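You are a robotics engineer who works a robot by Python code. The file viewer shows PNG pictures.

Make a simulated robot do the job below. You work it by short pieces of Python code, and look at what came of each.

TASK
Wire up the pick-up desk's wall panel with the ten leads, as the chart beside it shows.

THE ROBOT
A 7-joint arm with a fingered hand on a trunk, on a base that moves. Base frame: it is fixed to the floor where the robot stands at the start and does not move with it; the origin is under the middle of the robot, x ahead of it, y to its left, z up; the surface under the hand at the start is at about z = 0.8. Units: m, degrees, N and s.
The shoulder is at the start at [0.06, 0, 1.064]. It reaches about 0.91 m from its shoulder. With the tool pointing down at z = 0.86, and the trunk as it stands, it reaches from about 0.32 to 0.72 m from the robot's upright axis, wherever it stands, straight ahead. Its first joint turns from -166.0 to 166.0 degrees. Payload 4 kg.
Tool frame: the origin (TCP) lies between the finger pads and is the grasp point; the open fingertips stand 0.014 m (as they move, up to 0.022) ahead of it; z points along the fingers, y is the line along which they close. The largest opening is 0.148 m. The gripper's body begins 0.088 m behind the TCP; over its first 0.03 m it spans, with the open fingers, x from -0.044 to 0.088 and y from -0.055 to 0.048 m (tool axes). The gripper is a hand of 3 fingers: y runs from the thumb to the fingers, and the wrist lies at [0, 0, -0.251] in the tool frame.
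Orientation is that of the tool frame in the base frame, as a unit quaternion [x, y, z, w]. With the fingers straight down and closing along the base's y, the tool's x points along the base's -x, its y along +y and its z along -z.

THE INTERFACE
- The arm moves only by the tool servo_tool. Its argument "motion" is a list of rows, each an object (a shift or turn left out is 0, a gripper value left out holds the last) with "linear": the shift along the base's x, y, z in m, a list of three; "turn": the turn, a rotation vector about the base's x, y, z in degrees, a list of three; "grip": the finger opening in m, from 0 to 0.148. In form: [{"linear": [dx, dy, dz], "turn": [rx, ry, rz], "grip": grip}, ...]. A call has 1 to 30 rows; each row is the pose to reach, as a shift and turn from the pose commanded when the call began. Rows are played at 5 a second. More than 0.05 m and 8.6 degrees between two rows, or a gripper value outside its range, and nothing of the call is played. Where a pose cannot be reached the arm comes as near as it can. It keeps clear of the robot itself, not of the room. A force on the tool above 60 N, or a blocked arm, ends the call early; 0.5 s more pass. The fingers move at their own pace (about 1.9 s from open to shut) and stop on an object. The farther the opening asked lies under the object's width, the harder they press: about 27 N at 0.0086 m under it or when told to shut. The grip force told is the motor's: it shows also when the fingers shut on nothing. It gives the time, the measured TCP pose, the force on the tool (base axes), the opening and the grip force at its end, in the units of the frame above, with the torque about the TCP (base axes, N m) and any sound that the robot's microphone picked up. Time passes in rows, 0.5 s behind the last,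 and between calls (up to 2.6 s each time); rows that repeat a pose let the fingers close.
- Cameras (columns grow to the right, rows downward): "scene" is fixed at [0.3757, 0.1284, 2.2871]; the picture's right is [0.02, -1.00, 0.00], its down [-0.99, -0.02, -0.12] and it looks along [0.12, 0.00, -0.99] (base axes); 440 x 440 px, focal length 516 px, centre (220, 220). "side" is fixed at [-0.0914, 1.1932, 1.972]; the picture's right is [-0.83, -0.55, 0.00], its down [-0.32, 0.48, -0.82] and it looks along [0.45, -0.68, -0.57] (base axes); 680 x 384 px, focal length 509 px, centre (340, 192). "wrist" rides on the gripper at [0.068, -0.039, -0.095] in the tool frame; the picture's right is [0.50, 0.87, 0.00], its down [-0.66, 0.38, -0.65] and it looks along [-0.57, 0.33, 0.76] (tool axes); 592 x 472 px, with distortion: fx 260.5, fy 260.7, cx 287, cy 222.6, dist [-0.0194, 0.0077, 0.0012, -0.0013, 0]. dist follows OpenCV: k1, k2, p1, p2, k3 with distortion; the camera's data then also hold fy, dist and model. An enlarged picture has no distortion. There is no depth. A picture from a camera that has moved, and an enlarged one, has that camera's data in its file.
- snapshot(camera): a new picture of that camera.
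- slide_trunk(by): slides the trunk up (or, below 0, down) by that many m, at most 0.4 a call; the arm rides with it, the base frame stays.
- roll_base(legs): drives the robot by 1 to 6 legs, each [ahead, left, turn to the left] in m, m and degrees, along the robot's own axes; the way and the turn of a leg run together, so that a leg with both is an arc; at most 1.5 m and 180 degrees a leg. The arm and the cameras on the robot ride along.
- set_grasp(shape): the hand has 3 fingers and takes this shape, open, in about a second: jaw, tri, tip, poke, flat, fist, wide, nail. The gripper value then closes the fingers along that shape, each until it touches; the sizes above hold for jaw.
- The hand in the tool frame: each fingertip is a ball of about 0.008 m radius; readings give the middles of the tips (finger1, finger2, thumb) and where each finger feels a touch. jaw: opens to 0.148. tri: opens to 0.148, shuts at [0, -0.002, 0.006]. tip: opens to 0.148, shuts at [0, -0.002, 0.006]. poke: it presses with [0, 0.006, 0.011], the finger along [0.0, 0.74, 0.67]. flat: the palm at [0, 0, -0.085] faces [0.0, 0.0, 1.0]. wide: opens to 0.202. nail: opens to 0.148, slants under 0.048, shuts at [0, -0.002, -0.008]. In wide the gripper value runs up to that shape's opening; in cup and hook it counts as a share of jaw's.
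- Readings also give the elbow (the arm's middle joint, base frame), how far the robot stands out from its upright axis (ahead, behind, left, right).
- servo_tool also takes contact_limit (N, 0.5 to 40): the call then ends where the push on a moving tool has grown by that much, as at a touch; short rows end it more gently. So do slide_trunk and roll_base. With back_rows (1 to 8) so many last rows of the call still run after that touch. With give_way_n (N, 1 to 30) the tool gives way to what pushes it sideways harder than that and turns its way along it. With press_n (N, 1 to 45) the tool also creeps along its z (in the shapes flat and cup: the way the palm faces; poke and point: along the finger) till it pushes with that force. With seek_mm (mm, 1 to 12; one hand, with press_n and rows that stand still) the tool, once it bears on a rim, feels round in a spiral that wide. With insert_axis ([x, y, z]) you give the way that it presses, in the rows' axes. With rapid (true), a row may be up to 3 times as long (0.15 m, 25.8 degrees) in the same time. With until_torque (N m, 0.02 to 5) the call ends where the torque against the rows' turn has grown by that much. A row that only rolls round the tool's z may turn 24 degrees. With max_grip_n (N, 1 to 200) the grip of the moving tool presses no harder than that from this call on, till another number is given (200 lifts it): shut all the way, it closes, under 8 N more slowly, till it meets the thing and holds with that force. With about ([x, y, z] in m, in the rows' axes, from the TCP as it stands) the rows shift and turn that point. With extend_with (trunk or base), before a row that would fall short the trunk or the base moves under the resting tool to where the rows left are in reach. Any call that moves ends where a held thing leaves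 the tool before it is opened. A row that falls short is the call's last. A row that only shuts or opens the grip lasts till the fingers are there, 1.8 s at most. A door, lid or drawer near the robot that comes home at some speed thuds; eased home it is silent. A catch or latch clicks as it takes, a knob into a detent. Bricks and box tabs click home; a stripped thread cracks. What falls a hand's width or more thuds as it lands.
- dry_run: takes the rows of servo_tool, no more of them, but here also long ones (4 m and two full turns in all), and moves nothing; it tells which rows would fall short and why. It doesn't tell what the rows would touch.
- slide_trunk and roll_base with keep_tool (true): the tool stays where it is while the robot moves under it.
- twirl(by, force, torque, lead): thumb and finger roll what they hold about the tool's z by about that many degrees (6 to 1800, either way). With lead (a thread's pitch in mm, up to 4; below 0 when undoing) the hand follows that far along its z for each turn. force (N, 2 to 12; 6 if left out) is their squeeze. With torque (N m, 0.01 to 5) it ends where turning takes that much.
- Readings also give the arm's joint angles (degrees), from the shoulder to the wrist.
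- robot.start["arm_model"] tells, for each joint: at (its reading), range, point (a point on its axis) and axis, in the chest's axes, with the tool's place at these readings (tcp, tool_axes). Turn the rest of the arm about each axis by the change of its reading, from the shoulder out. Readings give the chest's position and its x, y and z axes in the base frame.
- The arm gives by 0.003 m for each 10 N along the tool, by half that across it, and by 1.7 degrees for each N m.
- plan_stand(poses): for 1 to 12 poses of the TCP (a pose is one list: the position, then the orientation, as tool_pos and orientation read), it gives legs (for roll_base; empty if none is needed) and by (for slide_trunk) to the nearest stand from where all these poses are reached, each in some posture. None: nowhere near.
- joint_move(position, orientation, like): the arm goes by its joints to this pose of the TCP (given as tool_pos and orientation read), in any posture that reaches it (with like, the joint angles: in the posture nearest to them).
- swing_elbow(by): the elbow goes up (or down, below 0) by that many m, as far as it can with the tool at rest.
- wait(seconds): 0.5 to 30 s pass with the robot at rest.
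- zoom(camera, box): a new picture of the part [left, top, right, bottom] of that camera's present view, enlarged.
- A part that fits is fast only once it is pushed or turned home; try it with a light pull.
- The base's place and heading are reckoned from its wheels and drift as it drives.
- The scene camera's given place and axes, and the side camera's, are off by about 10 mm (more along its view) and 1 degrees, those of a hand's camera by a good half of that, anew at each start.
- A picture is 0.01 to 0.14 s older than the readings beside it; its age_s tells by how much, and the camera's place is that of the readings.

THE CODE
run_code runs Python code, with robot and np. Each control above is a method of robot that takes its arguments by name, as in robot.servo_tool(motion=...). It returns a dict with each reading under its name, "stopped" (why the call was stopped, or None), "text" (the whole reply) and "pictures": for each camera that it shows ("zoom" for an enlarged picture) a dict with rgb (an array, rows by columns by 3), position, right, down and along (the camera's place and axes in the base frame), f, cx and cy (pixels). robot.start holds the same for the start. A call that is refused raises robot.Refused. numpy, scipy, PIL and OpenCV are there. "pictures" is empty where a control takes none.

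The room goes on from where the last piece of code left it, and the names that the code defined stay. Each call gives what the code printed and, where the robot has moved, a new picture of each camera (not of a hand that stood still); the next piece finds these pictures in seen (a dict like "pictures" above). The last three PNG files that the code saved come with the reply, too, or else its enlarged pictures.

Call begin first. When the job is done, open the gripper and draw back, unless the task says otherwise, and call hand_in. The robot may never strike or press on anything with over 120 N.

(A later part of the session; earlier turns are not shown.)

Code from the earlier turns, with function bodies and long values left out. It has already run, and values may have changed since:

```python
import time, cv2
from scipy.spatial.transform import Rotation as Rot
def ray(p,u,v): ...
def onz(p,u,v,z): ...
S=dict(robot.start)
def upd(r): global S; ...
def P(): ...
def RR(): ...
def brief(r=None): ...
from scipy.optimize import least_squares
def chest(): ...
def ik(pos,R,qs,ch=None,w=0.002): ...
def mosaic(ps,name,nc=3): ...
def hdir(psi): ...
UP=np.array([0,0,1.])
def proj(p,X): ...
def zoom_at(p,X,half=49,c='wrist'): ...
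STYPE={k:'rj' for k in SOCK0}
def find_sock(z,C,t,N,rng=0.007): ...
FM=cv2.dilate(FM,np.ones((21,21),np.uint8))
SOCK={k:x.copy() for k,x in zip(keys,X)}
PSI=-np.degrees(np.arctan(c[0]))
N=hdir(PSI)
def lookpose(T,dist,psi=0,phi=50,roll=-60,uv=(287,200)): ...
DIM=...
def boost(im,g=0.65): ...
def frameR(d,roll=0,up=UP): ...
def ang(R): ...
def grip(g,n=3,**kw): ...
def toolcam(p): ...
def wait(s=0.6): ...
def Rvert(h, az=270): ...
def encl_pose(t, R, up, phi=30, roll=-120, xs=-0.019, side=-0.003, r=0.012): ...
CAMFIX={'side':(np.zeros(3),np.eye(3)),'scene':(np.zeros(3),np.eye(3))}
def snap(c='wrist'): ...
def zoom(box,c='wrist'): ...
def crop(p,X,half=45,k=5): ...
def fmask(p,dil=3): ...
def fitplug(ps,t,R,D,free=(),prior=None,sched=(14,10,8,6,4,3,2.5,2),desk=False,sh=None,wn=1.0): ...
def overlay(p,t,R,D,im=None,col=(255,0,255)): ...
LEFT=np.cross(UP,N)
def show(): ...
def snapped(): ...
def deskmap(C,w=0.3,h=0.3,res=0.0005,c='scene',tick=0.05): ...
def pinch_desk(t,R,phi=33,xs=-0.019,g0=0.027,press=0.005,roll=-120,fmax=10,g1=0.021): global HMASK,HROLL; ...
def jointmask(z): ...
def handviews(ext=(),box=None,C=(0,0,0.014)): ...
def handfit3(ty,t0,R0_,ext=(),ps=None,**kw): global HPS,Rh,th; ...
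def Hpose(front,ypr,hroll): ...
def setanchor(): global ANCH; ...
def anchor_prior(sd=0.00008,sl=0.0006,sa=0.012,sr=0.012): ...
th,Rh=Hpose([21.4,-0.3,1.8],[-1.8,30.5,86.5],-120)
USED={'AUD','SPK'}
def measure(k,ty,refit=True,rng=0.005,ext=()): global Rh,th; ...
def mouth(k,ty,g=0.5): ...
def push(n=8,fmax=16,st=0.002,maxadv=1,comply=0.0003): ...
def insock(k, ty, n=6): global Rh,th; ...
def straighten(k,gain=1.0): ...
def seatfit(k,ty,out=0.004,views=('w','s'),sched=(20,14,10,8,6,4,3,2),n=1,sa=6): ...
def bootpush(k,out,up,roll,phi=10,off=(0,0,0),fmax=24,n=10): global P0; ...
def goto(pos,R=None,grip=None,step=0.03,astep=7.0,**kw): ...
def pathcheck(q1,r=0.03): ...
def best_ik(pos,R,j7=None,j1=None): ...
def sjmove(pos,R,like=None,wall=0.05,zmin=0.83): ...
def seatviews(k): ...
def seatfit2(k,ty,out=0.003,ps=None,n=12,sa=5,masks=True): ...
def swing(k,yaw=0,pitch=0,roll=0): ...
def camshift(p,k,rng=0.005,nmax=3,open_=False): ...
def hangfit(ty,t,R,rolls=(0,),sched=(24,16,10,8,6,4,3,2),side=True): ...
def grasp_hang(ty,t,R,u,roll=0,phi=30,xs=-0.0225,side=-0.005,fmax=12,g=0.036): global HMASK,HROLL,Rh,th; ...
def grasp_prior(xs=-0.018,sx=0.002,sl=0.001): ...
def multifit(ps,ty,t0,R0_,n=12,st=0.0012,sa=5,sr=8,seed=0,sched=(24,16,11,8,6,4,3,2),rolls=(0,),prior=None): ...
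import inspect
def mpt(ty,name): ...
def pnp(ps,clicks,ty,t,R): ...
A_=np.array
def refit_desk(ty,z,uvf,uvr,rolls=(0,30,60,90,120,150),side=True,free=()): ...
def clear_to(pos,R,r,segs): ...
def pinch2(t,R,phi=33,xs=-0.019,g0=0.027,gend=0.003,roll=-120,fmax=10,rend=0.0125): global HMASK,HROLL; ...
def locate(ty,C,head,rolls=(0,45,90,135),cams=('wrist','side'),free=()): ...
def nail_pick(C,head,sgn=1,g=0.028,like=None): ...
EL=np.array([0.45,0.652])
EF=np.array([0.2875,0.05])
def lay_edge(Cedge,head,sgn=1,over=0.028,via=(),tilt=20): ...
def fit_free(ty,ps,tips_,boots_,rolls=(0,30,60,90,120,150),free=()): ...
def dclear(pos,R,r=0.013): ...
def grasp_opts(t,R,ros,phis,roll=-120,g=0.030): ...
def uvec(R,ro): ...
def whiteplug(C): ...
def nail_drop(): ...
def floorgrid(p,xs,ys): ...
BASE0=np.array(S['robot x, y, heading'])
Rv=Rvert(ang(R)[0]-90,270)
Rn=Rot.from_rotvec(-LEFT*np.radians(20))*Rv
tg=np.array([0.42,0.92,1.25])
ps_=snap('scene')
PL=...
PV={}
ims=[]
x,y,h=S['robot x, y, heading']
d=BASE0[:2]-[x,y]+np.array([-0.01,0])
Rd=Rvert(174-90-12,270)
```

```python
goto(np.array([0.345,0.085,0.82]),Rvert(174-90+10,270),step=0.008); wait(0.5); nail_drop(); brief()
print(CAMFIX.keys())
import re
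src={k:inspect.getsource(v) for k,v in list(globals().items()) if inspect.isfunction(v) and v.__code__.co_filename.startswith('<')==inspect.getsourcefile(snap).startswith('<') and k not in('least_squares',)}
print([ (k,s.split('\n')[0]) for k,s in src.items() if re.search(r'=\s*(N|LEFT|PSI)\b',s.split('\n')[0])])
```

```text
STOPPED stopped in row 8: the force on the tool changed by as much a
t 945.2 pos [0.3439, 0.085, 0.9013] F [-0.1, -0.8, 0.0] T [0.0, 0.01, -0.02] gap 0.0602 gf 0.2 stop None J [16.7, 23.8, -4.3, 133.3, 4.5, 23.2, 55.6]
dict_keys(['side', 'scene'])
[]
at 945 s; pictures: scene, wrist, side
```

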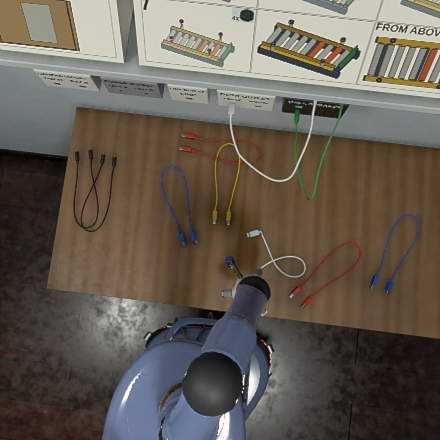

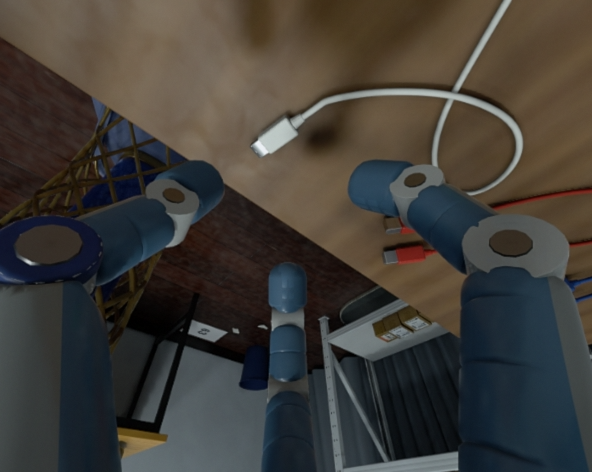

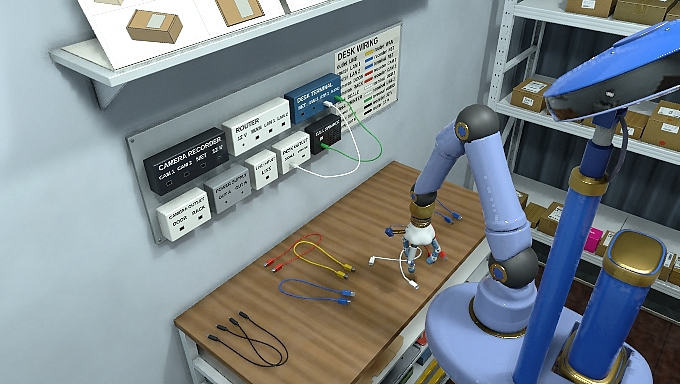

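```python
def sockobs(rng=0.012,maxd=0.36):
    wait(0.6); p=snap(); out=[]
    for j in SOCK:
        if j in USED: continue
        u,v,d=proj(p,SOCK[j])[0]
        if d<0.03 or d>maxd or not(35<u<557 and 30<v<440) or FM[int(v),int(u)]: continue
        z=zoom_at(p,SOCK[j]); X,b,_=find_sock(z,SOCK[j],STYPE[j],N,rng)
        if b>0.55: out.append((j,np.array(p['position']),X,b))
    print([(o[0],np.round((o[2]-SOCK[o[0]])@LEFT*1000,1),np.round((o[2]-SOCK[o[0]])[2]*1000,1)) for o in out]); return out
OB=[]
goto(P()+UP*0.08,None,grip=0.148)
p_,R_=lookpose((SOCK['WAN']+SOCK['LINE'])/2+LEFT*0.03,0.26,-10,15,-60); sjmove(p_,R_); OB+=sockobs()
p_,R_=lookpose((SOCK['CAM2']+SOCK['RACK'])/2,0.26,5,15,-60); goto(p_,R_); OB+=sockobs()
p_,R_=lookpose(SOCK['LAN2']-UP*0.01,0.24,-25,20,-60); goto(p_,R_); OB+=sockobs(); brief()
def solveG(OB):
    c0=SOCK['LINE'].copy()
    def G(x,X): return Rot.from_rotvec([0,0,x[3]]).apply(X-c0)+c0+x[:3]
    def f(x):
        r=[]
        for j,o,X,b in OB:
            d=(X-o)/np.linalg.norm(X-o); v=G(x,SOCK[j])-o; r.append(v-d*(v@d))
        return np.concatenate(r)*1000
    s=least_squares(f,np.zeros(4),x_scale=1e-3,loss='soft_l1',f_scale=0.7); print('G',s.x[:3]*1000,np.degrees(s.x[3]),'rms',np.sqrt((s.fun**2).mean()),np.linalg.norm(s.fun.reshape(-1,3),axis=1).round(1)); return s.x,c0
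Gx,Gc=solveG(OB)
```

```text
jmove [-20.7, 13.0, 0.3, 98.5, 79.0, -24.8, 49.1] (0.085, 0.967) 
[('RACK', np.float64(-11.6), np.float64(-5.4)), ('OUTA', np.float64(-11.9), np.float64(-9.3)), ('LINE', np.float64(-6.0), np.float64(10.5))]
[('DOOR', np.float64(-11.7), np.float64(-5.1)), ('CAM1', np.float64(-11.7), np.float64(-2.6)), ('CAM2', np.float64(-11.7), np.float64(-3.6)), ('RNET', np.float64(-11.7), np.float64(-4.6))]
[('LINE', np.float64(-3.3), np.float64(6.4)), ('WAN', np.float64(-11.7), np.float64(-11.5)), ('LAN2', np.float64(-5.3), np.float64(11.7))]
t 954.5 pos [0.7136, 0.193, 1.3688] F [0.2, 1.0, -0.5] T [0.05, 0.01, -0.01] gap 0.1478 gf 0.0 stop None J [-10.2, 16.0, 4.4, 80.9, 113.6, -35.0, 13.3]
G [  5.467  -11.8974  -5.2433] 1.3162764264895812 rms 2.7008251259235267 [0.9 4.8 3.3 0.6 2.4 0.9 0.9 9.5 8.6 3.4]
at 954 s; pictures: scene, wrist, side, 1550_zoom.png, 1551_zoom.png, 1552_zoom.png
```

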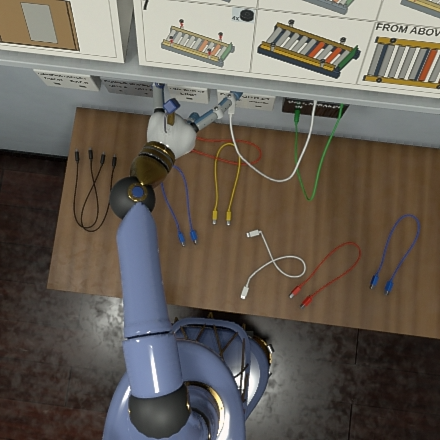

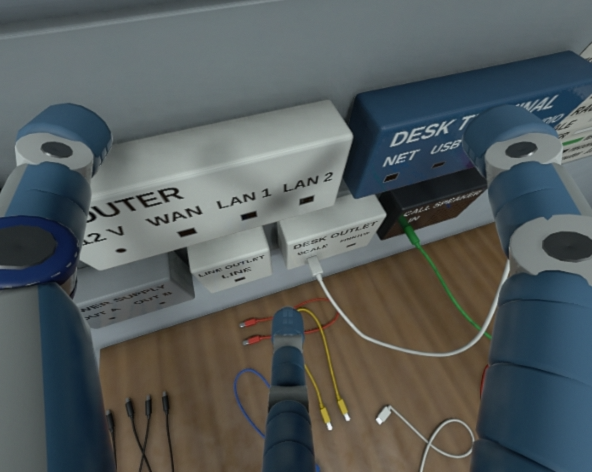

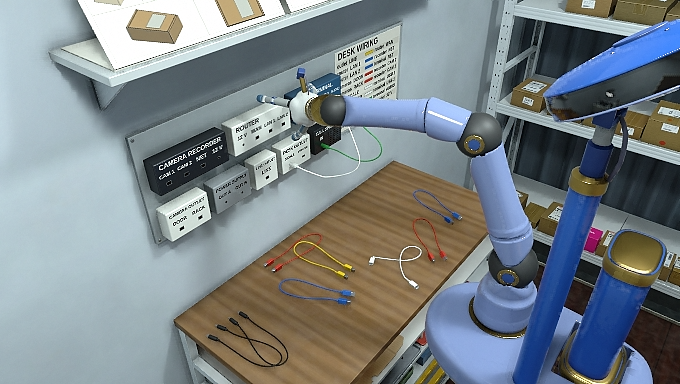

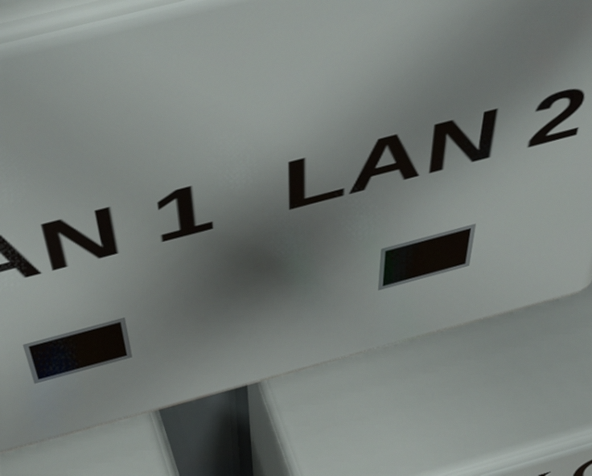

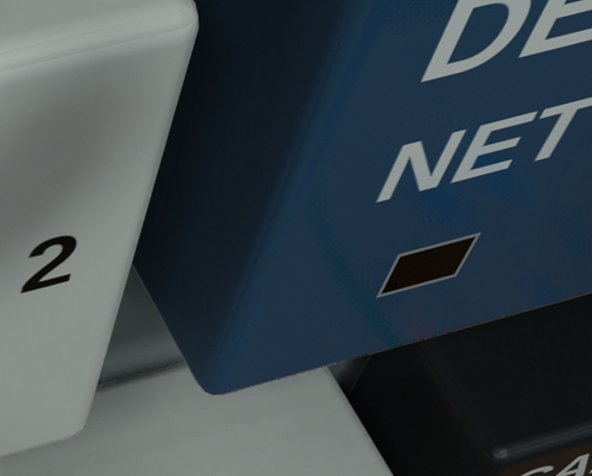

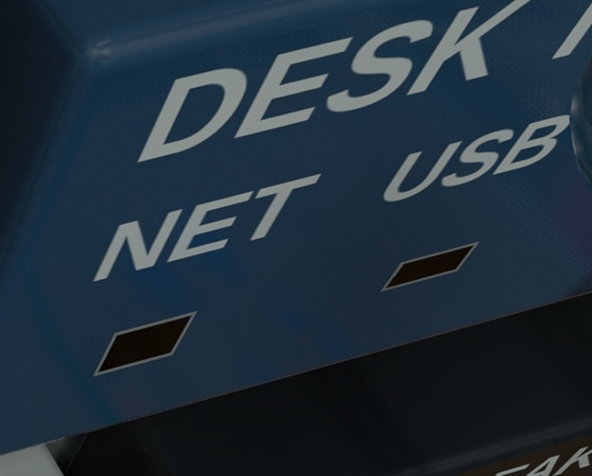

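```python
def applyG(x,c0):
    global N,LEFT,PSI,EF,EL
    Gr=Rot.from_rotvec([0,0,x[3]]); G=lambda X:Gr.apply(np.array(X)-c0)+c0+x[:3]
    for k in SOCK: SOCK[k]=G(SOCK[k])
    PSI+=np.degrees(x[3]); N=hdir(PSI); LEFT=hdir(PSI+90)
    EF=G(np.r_[EF,0.8])[:2]; EL=G(np.r_[EL,0.8])[:2]
    for c in CAMFIX:
        dt,dR=CAMFIX[c]; p0=np.array(robot.start['pictures'][c]['position']); CAMFIX[c]=(G(p0+dt)-p0,Gr.as_matrix()@dR)
    for k in PV: PV[k]=(G(PV[k][0]),)+tuple(PV[k][1:])
print(np.array(robot.start['pictures']['side']['position'])+CAMFIX['side'][0],snap('side')['position'],N,hdir(PSI),LEFT)
p=snap(); o=np.array(p['position'])
OBc=[(j,o,o+ray(p,*uv)[1]*0.2,1) for j,uv in {'LAN2':(307,199),'LAN1':(249,215),'WAN':(187,232),'RT12':(121,250),'TNET':(392,178),'USB1':(437,165),'LINE':(240,279),'PRINTER':(351,244)}.items()]
Gx,Gc=solveG(OBc); Gx[2]=0; applyG(Gx,Gc)
OB=sockobs(0.008)
p_,R_=lookpose((SOCK['WAN']+SOCK['LINE'])/2+LEFT*0.03,0.26,-10,15,-60); goto(P()-N*0.04,None); goto(p_,R_); OB+=sockobs(0.008)
p_,R_=lookpose((SOCK['CAM2']+SOCK['RACK'])/2,0.26,5,15,-60); goto(p_,R_); OB+=sockobs(0.008)
Gx,Gc=solveG(OB); mosaic([boost(snap()['rgb'])],'m.png',1)
```

```text
[-0.0871  1.1896  1.9719] [-0.0872  1.1896  1.9719] [ 0.9944 -0.106   0.    ] [ 0.9944 -0.106   0.    ] [ 0.106   0.9944 -0.    ]
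G [ -8.9521 -16.0538  -0.071 ] -1.2106073050555186 rms 0.479870139948799 [0.6 0.2 0.4 0.2 1.7 1.1 0.1 1. ]
[('OUTA', np.float64(0.1), np.float64(-0.1)), ('OUTB', np.float64(0.1), np.float64(-0.2)), ('LINE', np.float64(0.1), np.float64(-0.6)), ('RT12', np.float64(0.6), np.float64(-0.6)), ('WAN', np.float64(0.5), np.float64(-0.8)), ('LAN1', np.float64(0.3), np.float64(-0.8)), ('LAN2', np.float64(-0.1), np.float64(-1.0)), ('TNET', np.float64(-0.8), np.float64(-1.3)), ('USB1', np.float64(-1.0), np.float64(-0.9))]
[('RACK', np.float64(3.1), np.float64(-2.0)), ('OUTA', np.float64(2.4), np.float64(-2.4)), ('OUTB', np.float64(1.8), np.float64(-2.4)), ('LINE', np.float64(0.8), np.float64(-2.4)), ('PRINTER', np.float64(-1.1), np.float64(-2.7)), ('RT12', np.float64(1.7), np.float64(-1.0)), ('WAN', np.float64(1.1), np.float64(-1.1)), ('LAN1', np.float64(0.5), np.float64(-1.0)), ('LAN2', np.float64(-0.2), np.float64(-1.1))]
[('DOOR', np.float64(1.9), np.float64(-3.4)), ('RACK', np.float64(1.2), np.float64(-3.1)), ('OUTA', np.float64(0.2), np.float64(-3.5)), ('OUTB', np.float64(-0.4), np.float64(-3.4)), ('CAM1', np.float64(2.0), np.float64(-2.0)), ('CAM2', np.float64(1.5), np.float64(-1.9)), ('RNET', np.float64(0.9), np.float64(-1.9)), ('R12', np.float64(0.4), np.float64(-1.8))]
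G [-0.8478  0.8743 -0.2142] 0.1242488601033386 rms 0.4060349427065116 [1.5 1.3 1.  0.9 0.7 0.6 0.6 0.7 0.8 0.8 0.7 0.6 0.5 0.8 0.7 0.5 0.2 0.3 0.2 0.2 0.5 0.6 0.3 0.4 0.5 0.5]
at 961 s; pictures: scene, wrist, side, m.png
```

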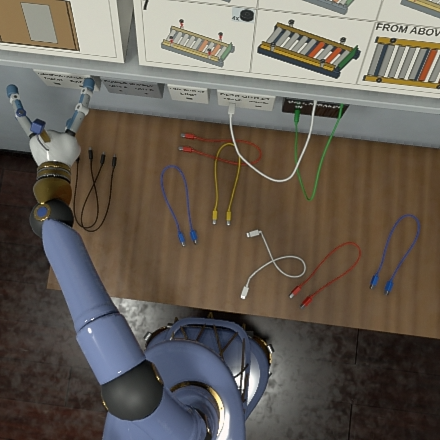

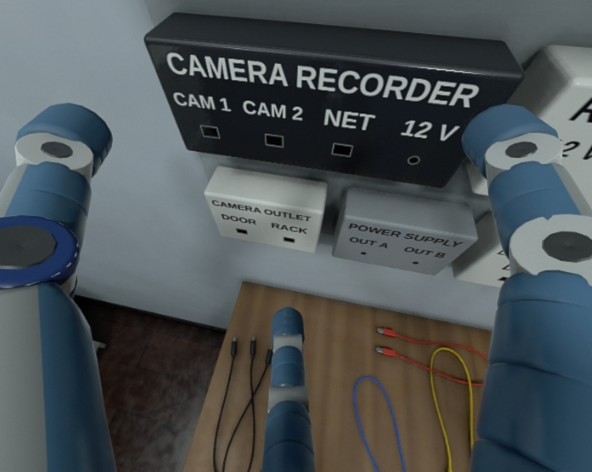

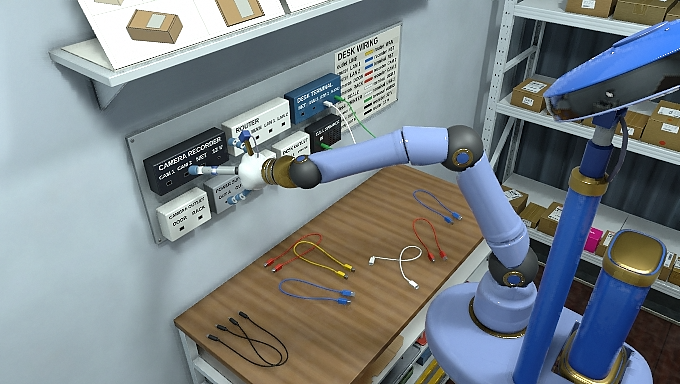

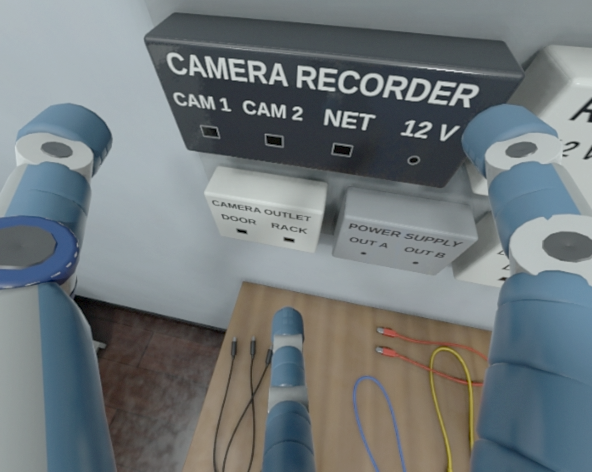

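```python
applyG(Gx,Gc); print(PSI,EF,EL,SOCK['LINE'])
goto(P()-N*0.10,None,grip=0.06)
p=snap('scene'); C=onz(p,245,293,0.806)
t,R,ims,ps=locate('usb',C,160,rolls=(0,45,135),cams=('scene','side'))
for over,droop in [(0.016,30),(0.020,35),(0.024,40),(0.030,46)]:
    dd=-N*np.cos(np.radians(droop))-UP*np.sin(np.radians(droop)); dm=-N*np.cos(np.radians(droop*0.75))-UP*np.sin(np.radians(droop*0.75))
    tt=np.r_[EF,0.8025]+dm*over+dd*0.026; RRr=frameR(dd)
    print(over,droop,[(ph,dclear(*encl_pose(tt,RRr,RRr[:,2],ph,-120,xs=-0.0215,side=-0.004),0.0216)) for ph in (25,30,35,40,45)])
mosaic(ims+[deskmap(np.array([0.40,0.03,0.807]),0.26,0.30,res=0.0006)],'m.png',3)
```

```text
-7.171923230779437 [0.2742 0.0446] [0.4481 0.6434] [0.7903 0.2241 1.1343]
located [0.3333 0.0951 0.8047] [159.9   0.2   2.6] [(0.66, 2), (0.65, 2), (0.52, 50), (0.51, 4), (0.37, 143)] {}
0.016 30 [(25, -11.2), (30, -10.7), (35, -10.0), (40, -8.5), (45, -7.0)]
0.02 35 [(25, -9.9), (30, -8.0), (35, -6.6), (40, -5.7), (45, -4.6)]
0.024 40 [(25, -8.9), (30, -7.6), (35, -5.9), (40, -3.8), (45, -1.6)]
0.03 46 [(25, -7.2), (30, -4.7), (35, -2.0), (40, 0.7), (45, 2.5)]
at 962 s; pictures: scene, wrist, side, m.png
```

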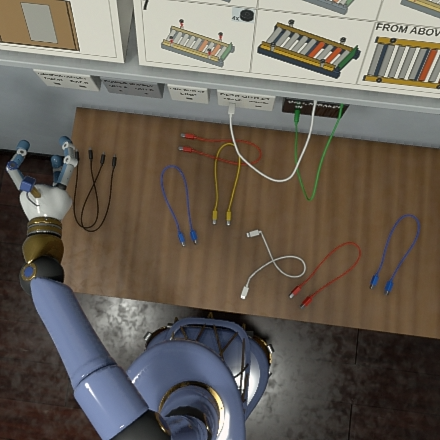

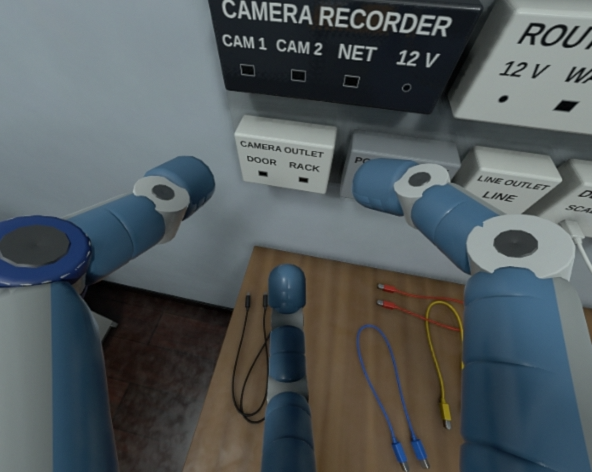

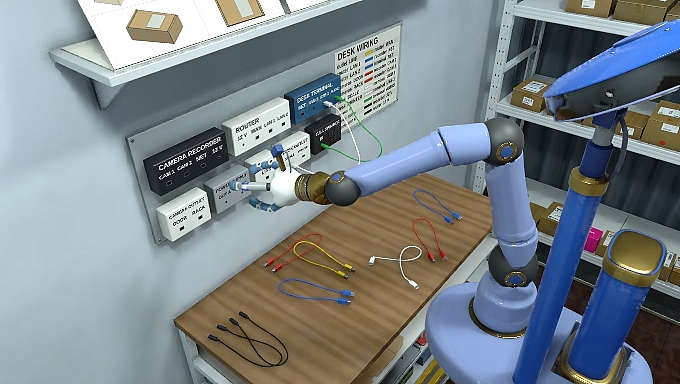

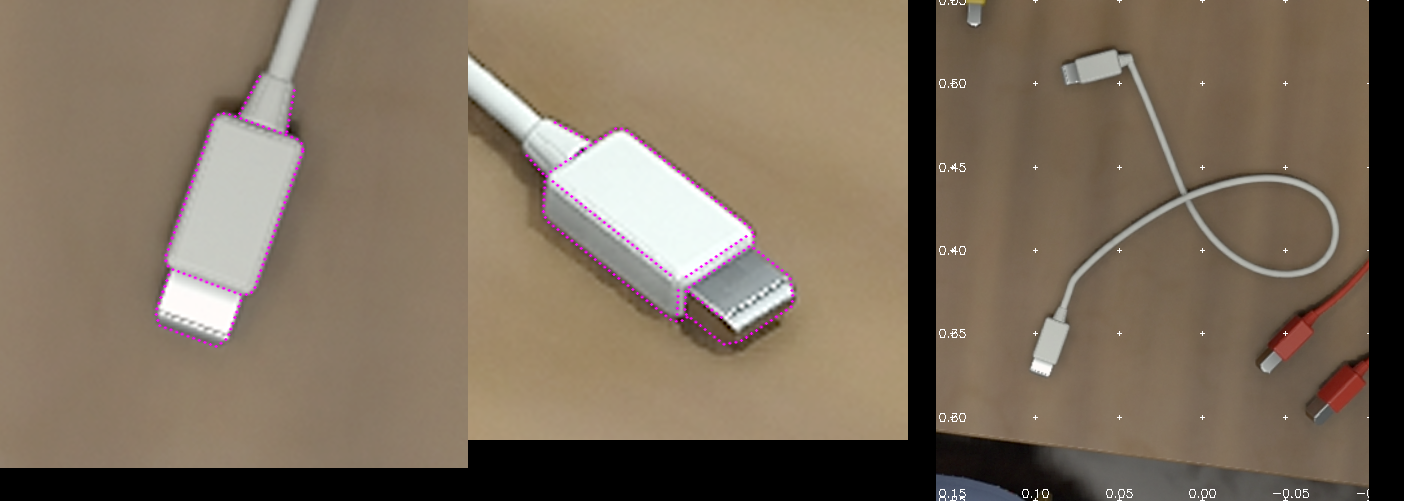

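```python
Cc=np.r_[EF+LEFT[:2]*((EL-EF)@LEFT[:2]),0.8]; dg=(-N+LEFT)/np.sqrt(2); print(Cc)
for over,droop in [(0.0,5),(0.006,15),(0.010,22),(0.016,30),(0.022,38)]:
    dd=dg*np.cos(np.radians(droop))-UP*np.sin(np.radians(droop)); dm=dg*np.cos(np.radians(droop*0.75))-UP*np.sin(np.radians(droop*0.75))
    tt=Cc+UP*0.003+dm*over+dd*0.026; RRr=frameR(dd)
    print(over,droop,[(ph,dclear(*encl_pose(tt,RRr,RRr[:,2],ph,-120,xs=-0.0205,side=-0.004),0.0216)) for ph in (15,20,25,30,35)])
    gp,gR=encl_pose(tt,RRr,RRr[:,2],28,-120,xs=-0.0205,side=-0.004); q,e,a=best_ik(gp,gR); print('   ',q.round(0),round(e,4))
mosaic([boost(crop(zoom_at(snap('scene'),[0.51,0.06,0.806],37,'scene'),np.array([0.51,0.05,0.806]),90,3)['rgb']),boost(crop(zoom_at(snap('side'),[0.51,0.06,0.806],57,'side'),np.array([0.51,0.05,0.806]),65,4)['rgb'])],'m.png',2)
```

```text
[0.3511 0.6556 0.8   ]
0.0 5 [(15, -12.8), (20, -9.3), (25, -6.0), (30, -3.3), (35, -0.7)]
    [-32.  71.   8.  84.  62.  58. -89.] 0.0
0.006 15 [(15, -5.9), (20, -2.5), (25, 0.5), (30, 3.0), (35, 4.9)]
    [-38.  66.   4.  88.  62.  51. -85.] 0.0
0.01 22 [(15, -1.2), (20, 1.8), (25, 4.3), (30, 6.5), (35, 8.4)]
    [-44.  63.   1.  90.  61.  47. -80.] 0.0
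0.016 30 [(15, 3.6), (20, 6.5), (25, 8.7), (30, 10.7), (35, 12.4)]
    [-46.  61.   3.  90.  51.  39. -70.] 0.0
0.022 38 [(15, 7.9), (20, 10.6), (25, 12.7), (30, 14.5), (35, 16.2)]
    [-34.  63.  26.  90.   2.  28. -29.] 0.0
at 962 s; pictures: m.png
```

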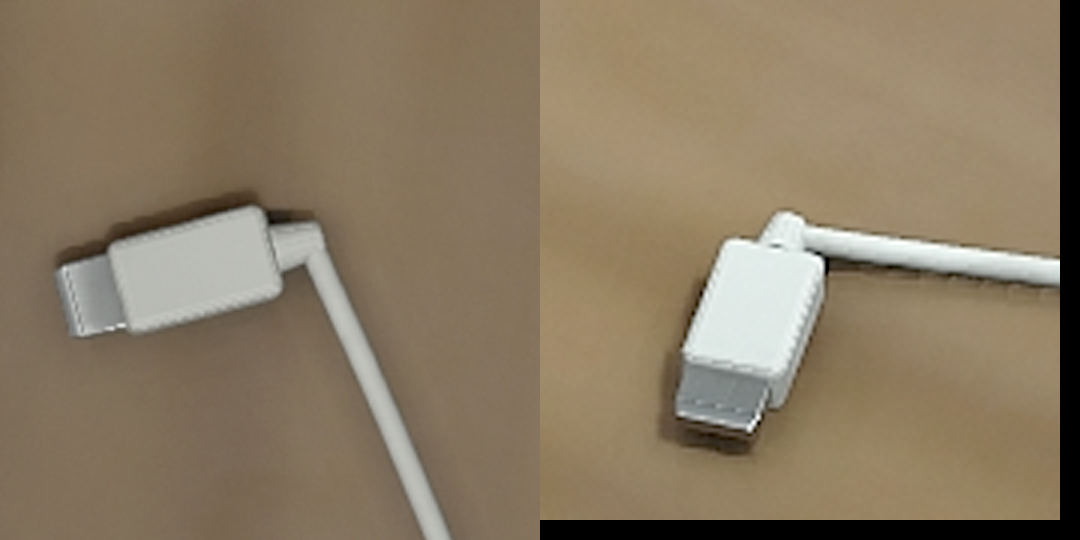

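```python
zc=zoom_at(snap('scene'),Cc,12,'scene'); im=boost(zc['rgb']); u,v,_=proj(zc,Cc)[0]; cv2.drawMarker(im,(int(u),int(v)),(255,0,0),cv2.MARKER_CROSS,14,1)
C=t-R[:,0]*0.013
print([best_ik(np.r_[C[:2],0.9],Rvert(ang(R)[0]+90*s_,270))[0].round(0) for s_ in (1,-1)],[best_ik(Cc+dg*0.025,Rvert(128+90*s_,270))[0].round(0) for s_ in (1,-1)])
ims=nail_pick(C,ang(R)[0],1)
mosaic([im]+ims,'m.png',3)
```

```text
[array([ 18.,  24.,  -1., 134.,   1.,  22., -96.]), array([ 23.,  24.,   4., 134.,  -4.,  22.,  88.])] [array([-64.,  58.,  -1.,  85.,   1.,  37.,  18.]), array([ -45.,   62.,   28.,   85.,  -38.,   42., -135.])]
jmove [21.0, 23.9, 2.0, 133.9, -1.6, 22.2, -93.6] (0.129, 0.884) 
t 972.1 pos [0.3475, 0.0934, 0.7993] F(n,l,u) [0.4 0.1 2. ] gap 0.0286 gf 0.0 r [22.  21.9 22.4] touch -XX
t 974.0 pos [0.3477, 0.0946, 0.7987] F(n,l,u) [-0.2  0.   2.3] gap 0.0206 gf 5.5 r [16.5 16.9 19.3] touch XXX
t 975.8 pos [0.3471, 0.095, 0.8213] F(n,l,u) [ 0.1 -0.1  0.1] gap 0.0205 gf 3.5 r [18.  16.9 18.7] touch XXX
at 976 s; pictures: scene, wrist, side, m.png
```

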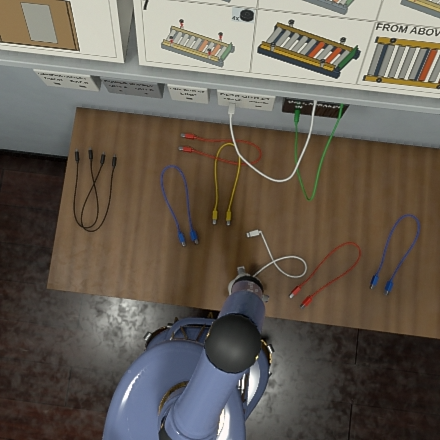

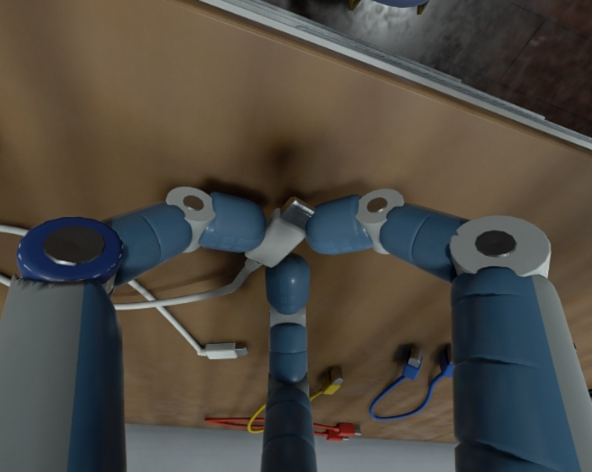

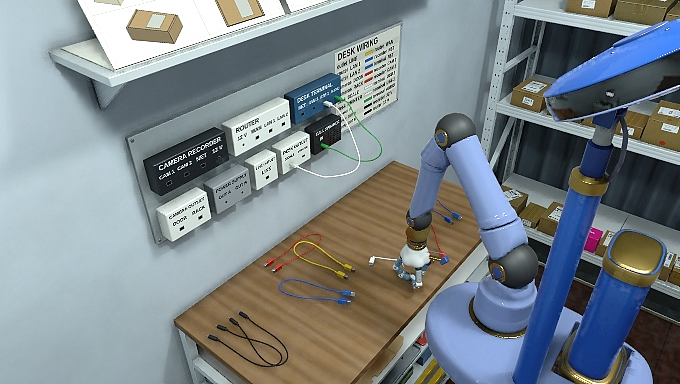

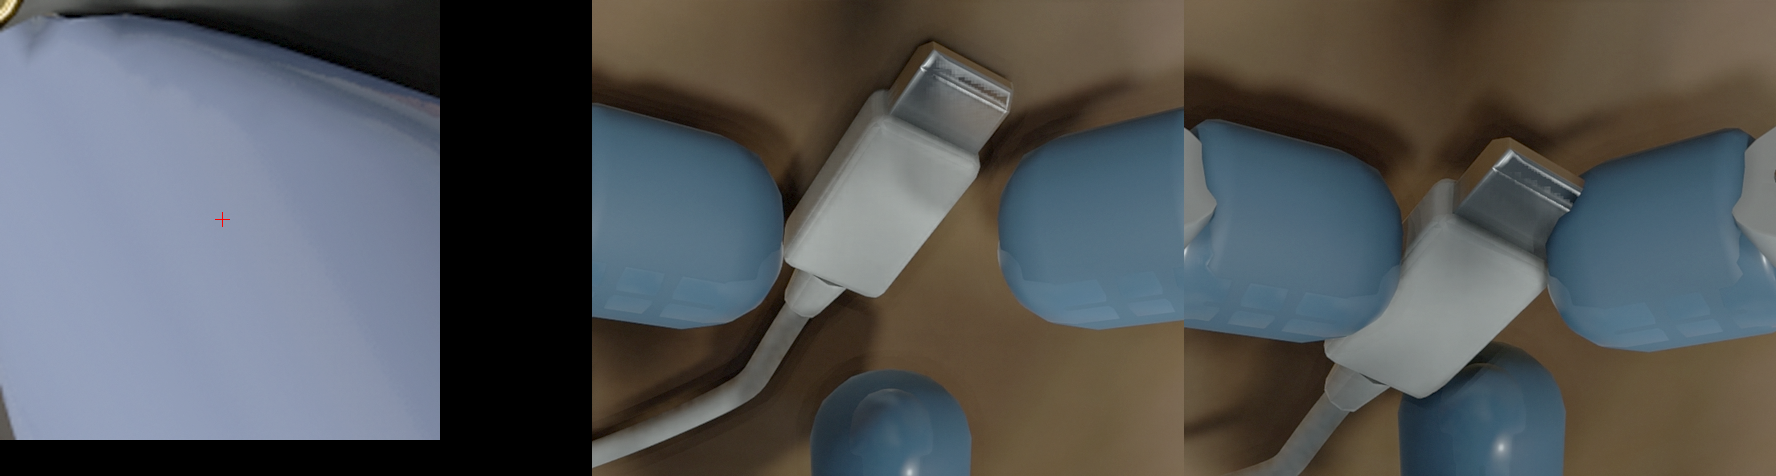

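```python
zc=zoom_at(snap('scene'),Cc,12,'scene'); im=boost(zc['rgb']); u,v,_=proj(zc,Cc)[0]; cv2.drawMarker(im,(int(u),int(v)),(255,0,0),cv2.MARKER_CROSS,14,1)
Rh0=RR(); goto(np.array([0.42,0.07,1.0]),Rh0,step=0.012); 
Rn=Rot.from_rotvec(-LEFT*np.radians(15))*Rvert(140+90,270); goto(np.array([0.46,0.06,1.25]),Rn,step=0.012); wait(1); brief()
im2=boost(snap('side')['rgb'])
Rn=Rot.from_rotvec(-LEFT*np.radians(15))*Rvert(128+90,270); goto(np.array([0.56,0.41,1.25]),Rn,step=0.015); wait(1); show(); brief()
mosaic([im,im2],'m.png',2)
```

```text
t 986.1 pos [0.4596, 0.0594, 1.2506] F [-0.1, -0.7, 0.1] T [0.02, 0.0, 0.06] gap 0.0206 gf 3.8 stop None J [22.1, 3.5, 2.7, 90.0, 4.7, 72.5, -76.2]
t 992.7 pos [0.56, 0.4097, 1.2513] F(n,l,u) [-0.   0.1 -0.6] gap 0.0207 gf 3.6 r [16.7 17.2 19.6] touch XXX
t 992.7 pos [0.56, 0.4097, 1.2513] F [0.4, -0.8, -0.1] T [-0.02, 0.01, -0.01] gap 0.0207 gf 3.6 stop None J [-16.1, 23.1, 19.9, 65.0, -16.8, 80.9, -8.8]
at 993 s; pictures: scene, wrist, side, m.png
```

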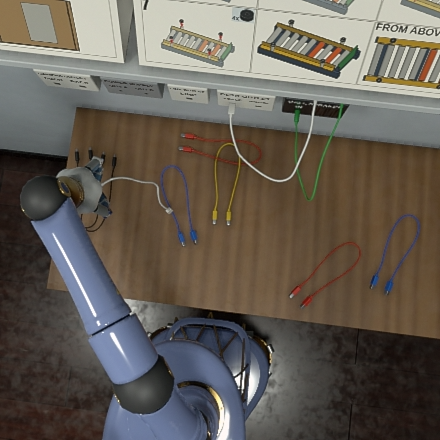

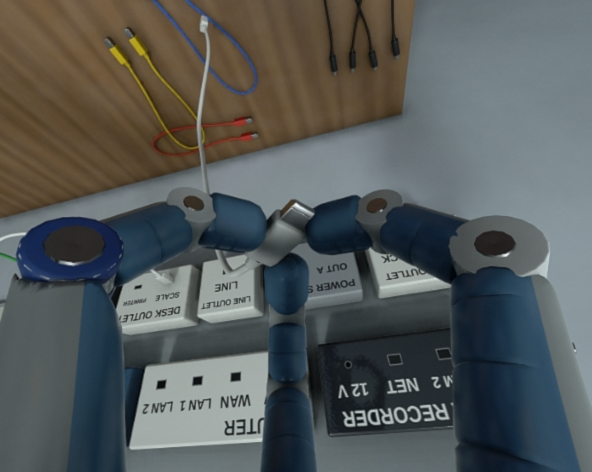

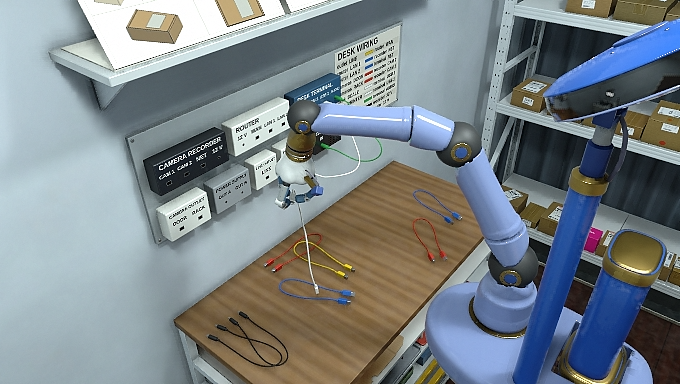

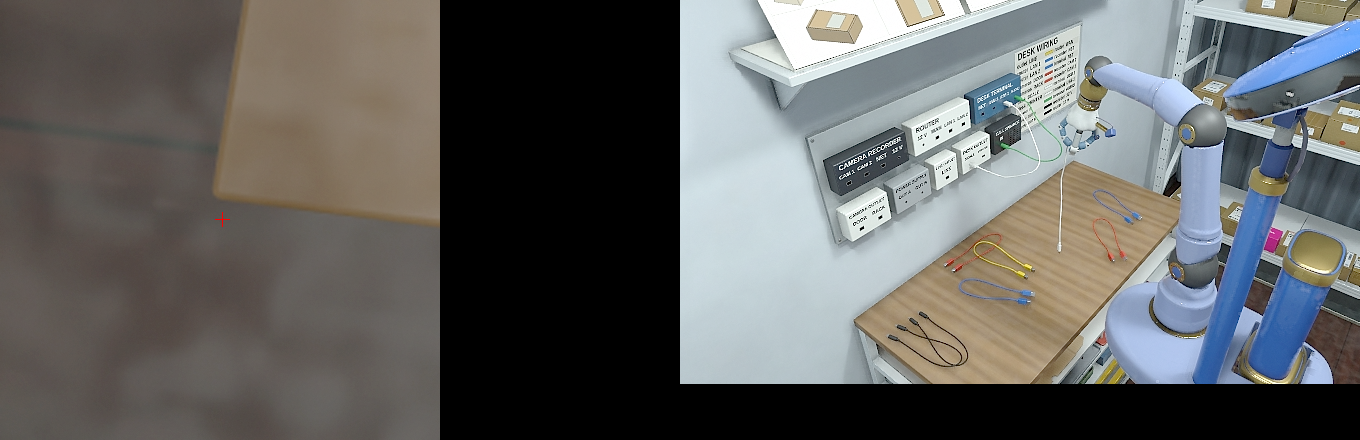

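```python
Cn=onz(zc,213,199,0.7985); print(Cn,Cc); Cc=np.r_[Cn[:2],0.8]
EL=Cc[:2].copy(); EF_old=EF.copy(); EF=EF+N[:2]*((Cc[:2]-EF)@N[:2])*0.7
goto(np.array([0.56,0.42,1.275]),Rn,step=0.01); goto(np.array([0.56,0.50,1.275]),Rn,step=0.008); wait(1.5)
Rc=Rvert(PSI+135+90,270)
goto(np.array([0.54,0.50,1.12]),Rot.from_rotvec(-LEFT*np.radians(5))*Rc,step=0.01); goto(np.array([0.47,0.53,0.93]),Rc,step=0.01); goto(Cc-dg*0.06+UP*0.03,Rc,step=0.01); wait(1); show(); brief()
mosaic([deskmap(np.array([0.50,0.48,0.807]),0.44,0.40,res=0.0007),boost(zoom([207,160,367,288])['rgb'])],'m.png',2)
```

```text
[0.3548 0.6579 0.7985] [0.3511 0.6556 0.8   ]
t 1012.9 pos [0.3919, 0.6103, 0.8303] F(n,l,u) [-0.2 -0.2 -0.3] gap 0.0204 gf 2.8 r [17.4 16.7 19.6] touch XXX
t 1012.9 pos [0.3919, 0.6103, 0.8303] F [-0.2, -0.7, 0.2] T [0.0, 0.02, -0.02] gap 0.0204 gf 2.8 stop None J [-43.6, 53.3, 14.8, 91.3, -19.2, 38.0, 24.3]
at 1013 s; pictures: scene, wrist, side, m.png
```

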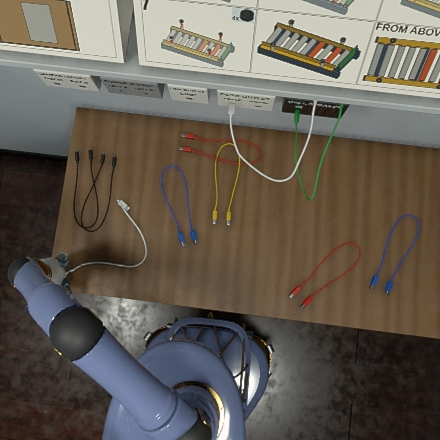

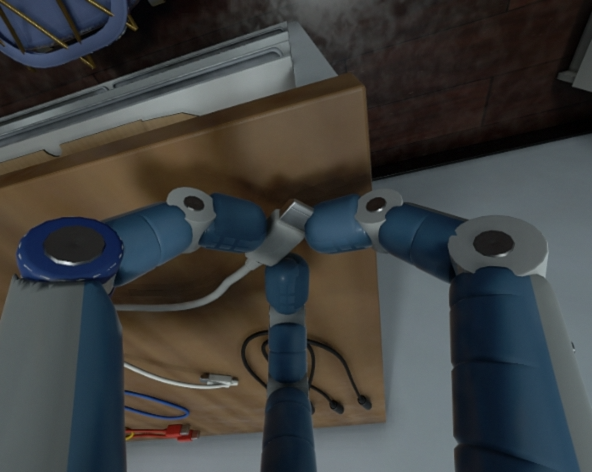

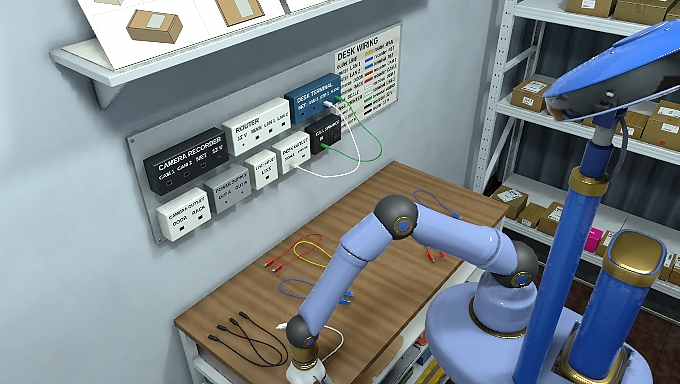

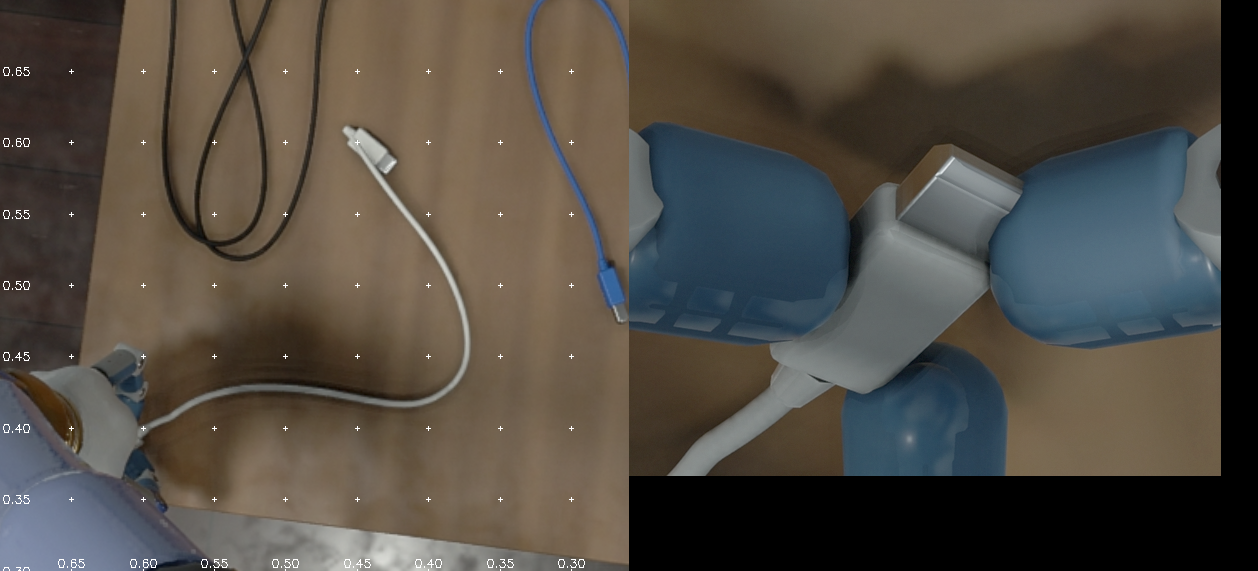

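```python
def nailfit(ty,sgn=1,rolls=(0,90)):
    global th,Rh
    z=toolcam(zoom([207,160,367,288])); z['mask']=fmask(z); d=np.array([1.0*sgn,0,0]); res=[]
    for ro in (rolls if not DIM[ty]['rnd'] else (0,)):
      for dz in (-0.005,-0.009):
        for yw in (-8,0,8):
            dd=Rot.from_rotvec([0,0,np.radians(yw)]).apply(d); R0_=frameR(dd,ro,up=np.array([0,0,-1.]))
            pr=lambda t,R:np.array([((t-R[:,0]*0.013)[2]+0.007)/0.002,((t-R[:,0]*0.013)[1])/0.003])
            t1,R1,D,sco=fitplug([z],np.array([0,-0.001,dz])+dd*0.013,R0_,DIM[ty],sched=(24,16,10,6,4,3,2),prior=pr); res.append((sco,t1,R1))
    res.sort(key=lambda r:-r[0]); sco,th,Rh=res[0]; print('nail fit centre',((th-Rh[:,0]*0.013)*1000).round(1),Rh[:,0].round(2),[round(r[0],2) for r in res[:4]])
    return overlay(z,th,Rh,DIM[ty])
im=nailfit('usb'); print(ang(RR().as_matrix()@Rh)); mosaic([im],'m.png',1)
```

```text
nail fit centre [-8.   0.5  2.3] [ 0.99 -0.06  0.09] [0.42, 0.34, 0.34, 0.32]
[130.9  -5.3  -9.8]
at 1013 s; pictures: m.png
```

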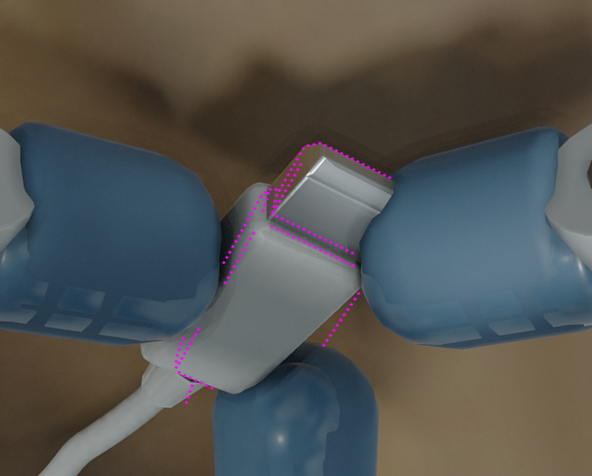

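```python
z=toolcam(zoom([207,160,367,288])); z['mask']=fmask(z)
th,Rh=pnp([z],[(0,'fA',A_([265,226])),(0,'fB',A_([362,283])),(0,'rA',A_([142,347])),(0,'rB',A_([240,394])),(0,'nA',A_([322,157])),(0,'fC',A_([258,184])),(0,'bO',A_([152,393]))],'usb',th,Rh)
print(((th-Rh[:,0]*0.013)*1000).round(1),ang(RR().as_matrix()@Rh))
th,Rh,D,sco=fitplug([z],th,Rh,DIM['usb'],sched=(8,6,4,3,2)); print(((th-Rh[:,0]*0.013)*1000).round(1),ang(RR().as_matrix()@Rh),sco)
mosaic([overlay(z,th,Rh,D)],'m.png',1)
```

```text
pnp res [-1. -1. -1. -5. -0. 10. -5.  4.  0.  6.  3. -3.  3. -3.]
[-9.7 -2.   4.2] [119.7  -3.4   2.4]
[-2.8 -5.2 -3.5] [123.9   4.    1.9] 0.6773000951384155
at 1013 s; pictures: m.png
```

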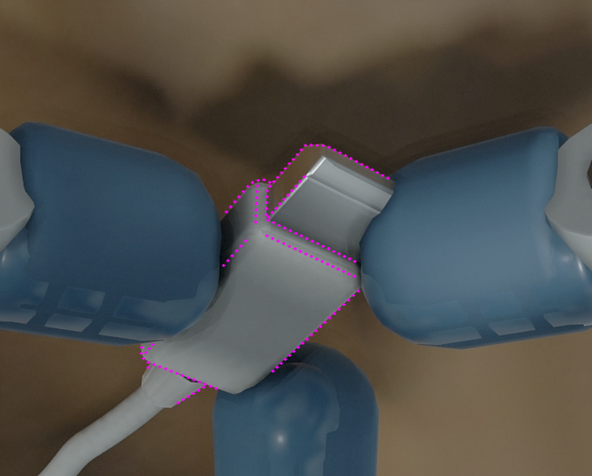

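```python
def corner_place(ty,over=0.012,pitch=14):
    dg=(-N+LEFT)/np.sqrt(2); dd=dg*np.cos(np.radians(pitch))-UP*np.sin(np.radians(pitch))
    Rw=RR().as_matrix()@Rh; A=Rot.align_vectors([dd],[Rw[:,0]])[0]; Rt=A*RR()
    rear=Cc+UP*0.0035+dd*over; pos=rear+dd*0.026-Rt.apply(th)
    goto(pos+UP*0.02,Rt,step=0.008); wait(0.5); goto(pos,Rt,step=0.003,contact_limit=3); wait(0.8)
    if np.linalg.norm(P()-pos)>0.001 and not S['stopped']: goto(pos,Rt); wait(0.5)
    show(); print('off',((P()-pos)*1000).round(1)); ims=[boost(zoom([187,140,387,300])['rgb'])]
    grip(0.027,4,max_grip_n=200); grip(0.036,3); wait(1); ims.append(boost(zoom([187,140,387,300])['rgb'])); wait(2); ims.append(boost(zoom([187,140,387,300])['rgb'])); show()
    return ims
ims=corner_place('usb'); mosaic(ims,'m.png',3)
```

```text
t 1018.7 pos [0.343, 0.6818, 0.794] F(n,l,u) [-0.2  0.4 -0.3] gap 0.0204 gf 3.5 r [17.4 16.7 19.6] touch XXX
off [0.3 0.2 0.9]
t 1024.3 pos [0.3429, 0.682, 0.7938] F(n,l,u) [ 0.   0.1 -0. ] gap 0.0352 gf 0.1 r [25.8 26.1 25.8] touch ---
at 1024 s; pictures: scene, wrist, side, m.png
```

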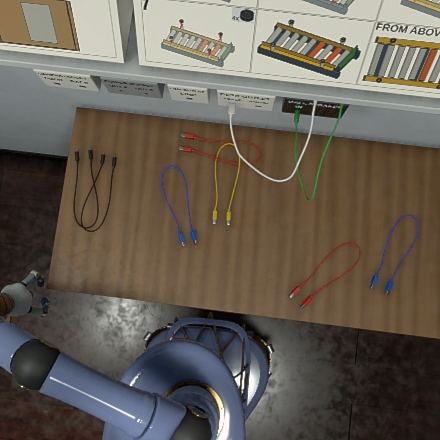

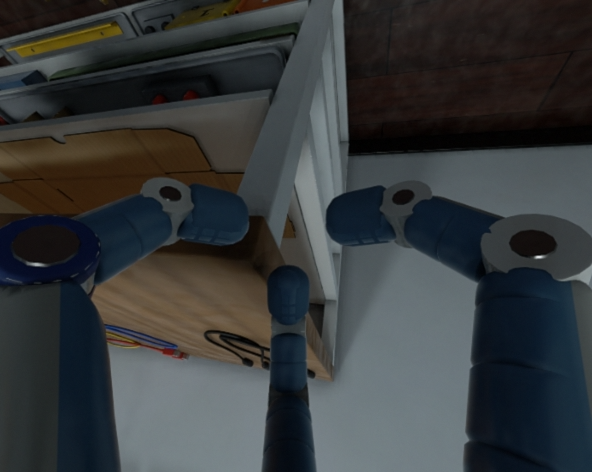

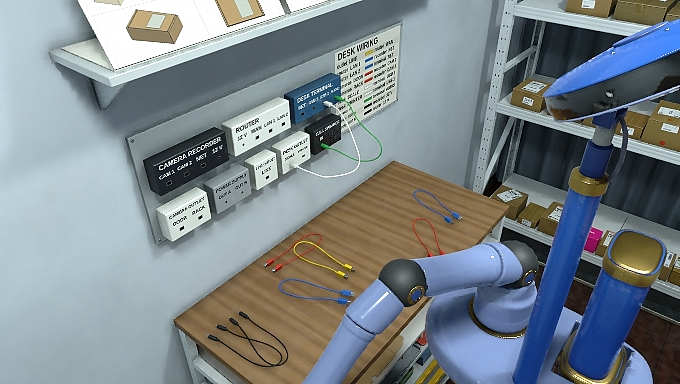

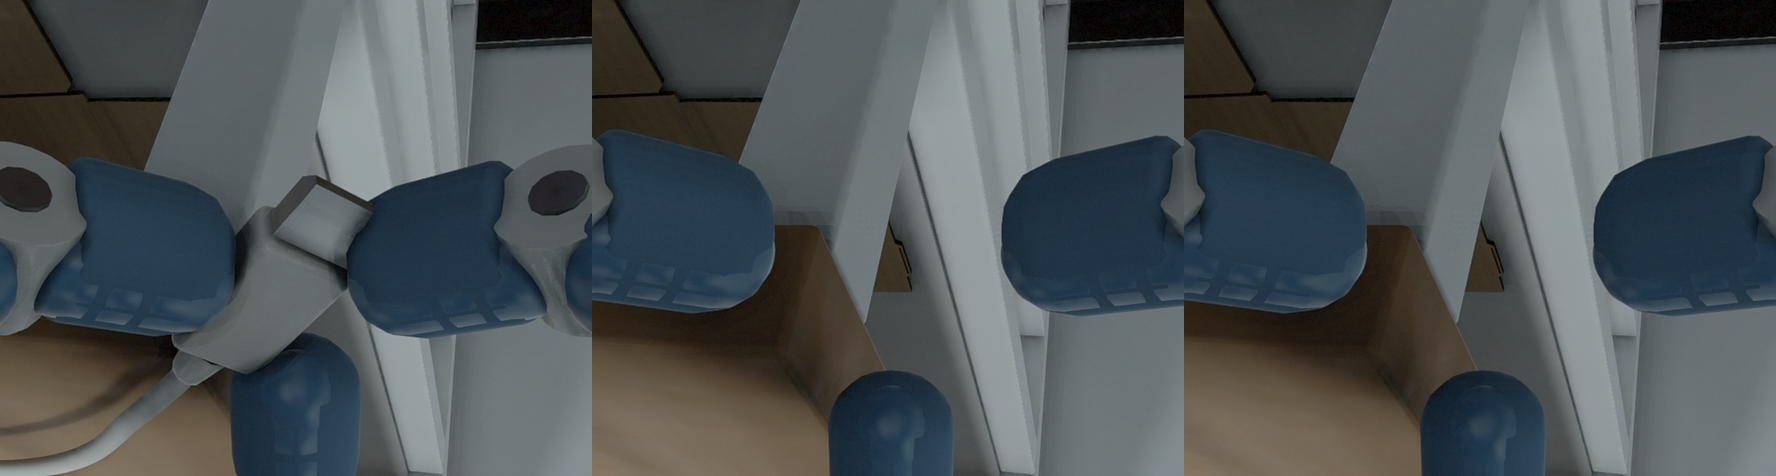

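```python
print(S['text'][-300:])
goto(P()+[-0.03,0.03,0.08],Rvert(PSI+135+90,270),step=0.015); grip(0.1,3); wait(0.5)
p=snap(); im=floorgrid(p,np.arange(-0.2,0.81,0.1),np.arange(0.3,1.11,0.1))
mosaic([im,boost(zoom([0,230,200,430],'scene')['rgb'],0.6)],'m.png',2)
```

```text
5.2, 40.2]
elbow: [0.2077, 0.5108, 1.2423]
trunk travel left (down, up): [-0.578, 0.012]
robot x, y, heading: [-0.0083, 0.2374, -5.9]
stands out: [0.372, 0.295, 0.583, 0.305]
chest position: [-0.0091, 0.2366, 1.1424]
chest axes: [[0.9948, -0.1021, 0.0], [0.1021, 0.9948, -0.0002], [0.0, 0.0002, 1.0]]
at 1028 s; pictures: scene, wrist, side, m.png
```

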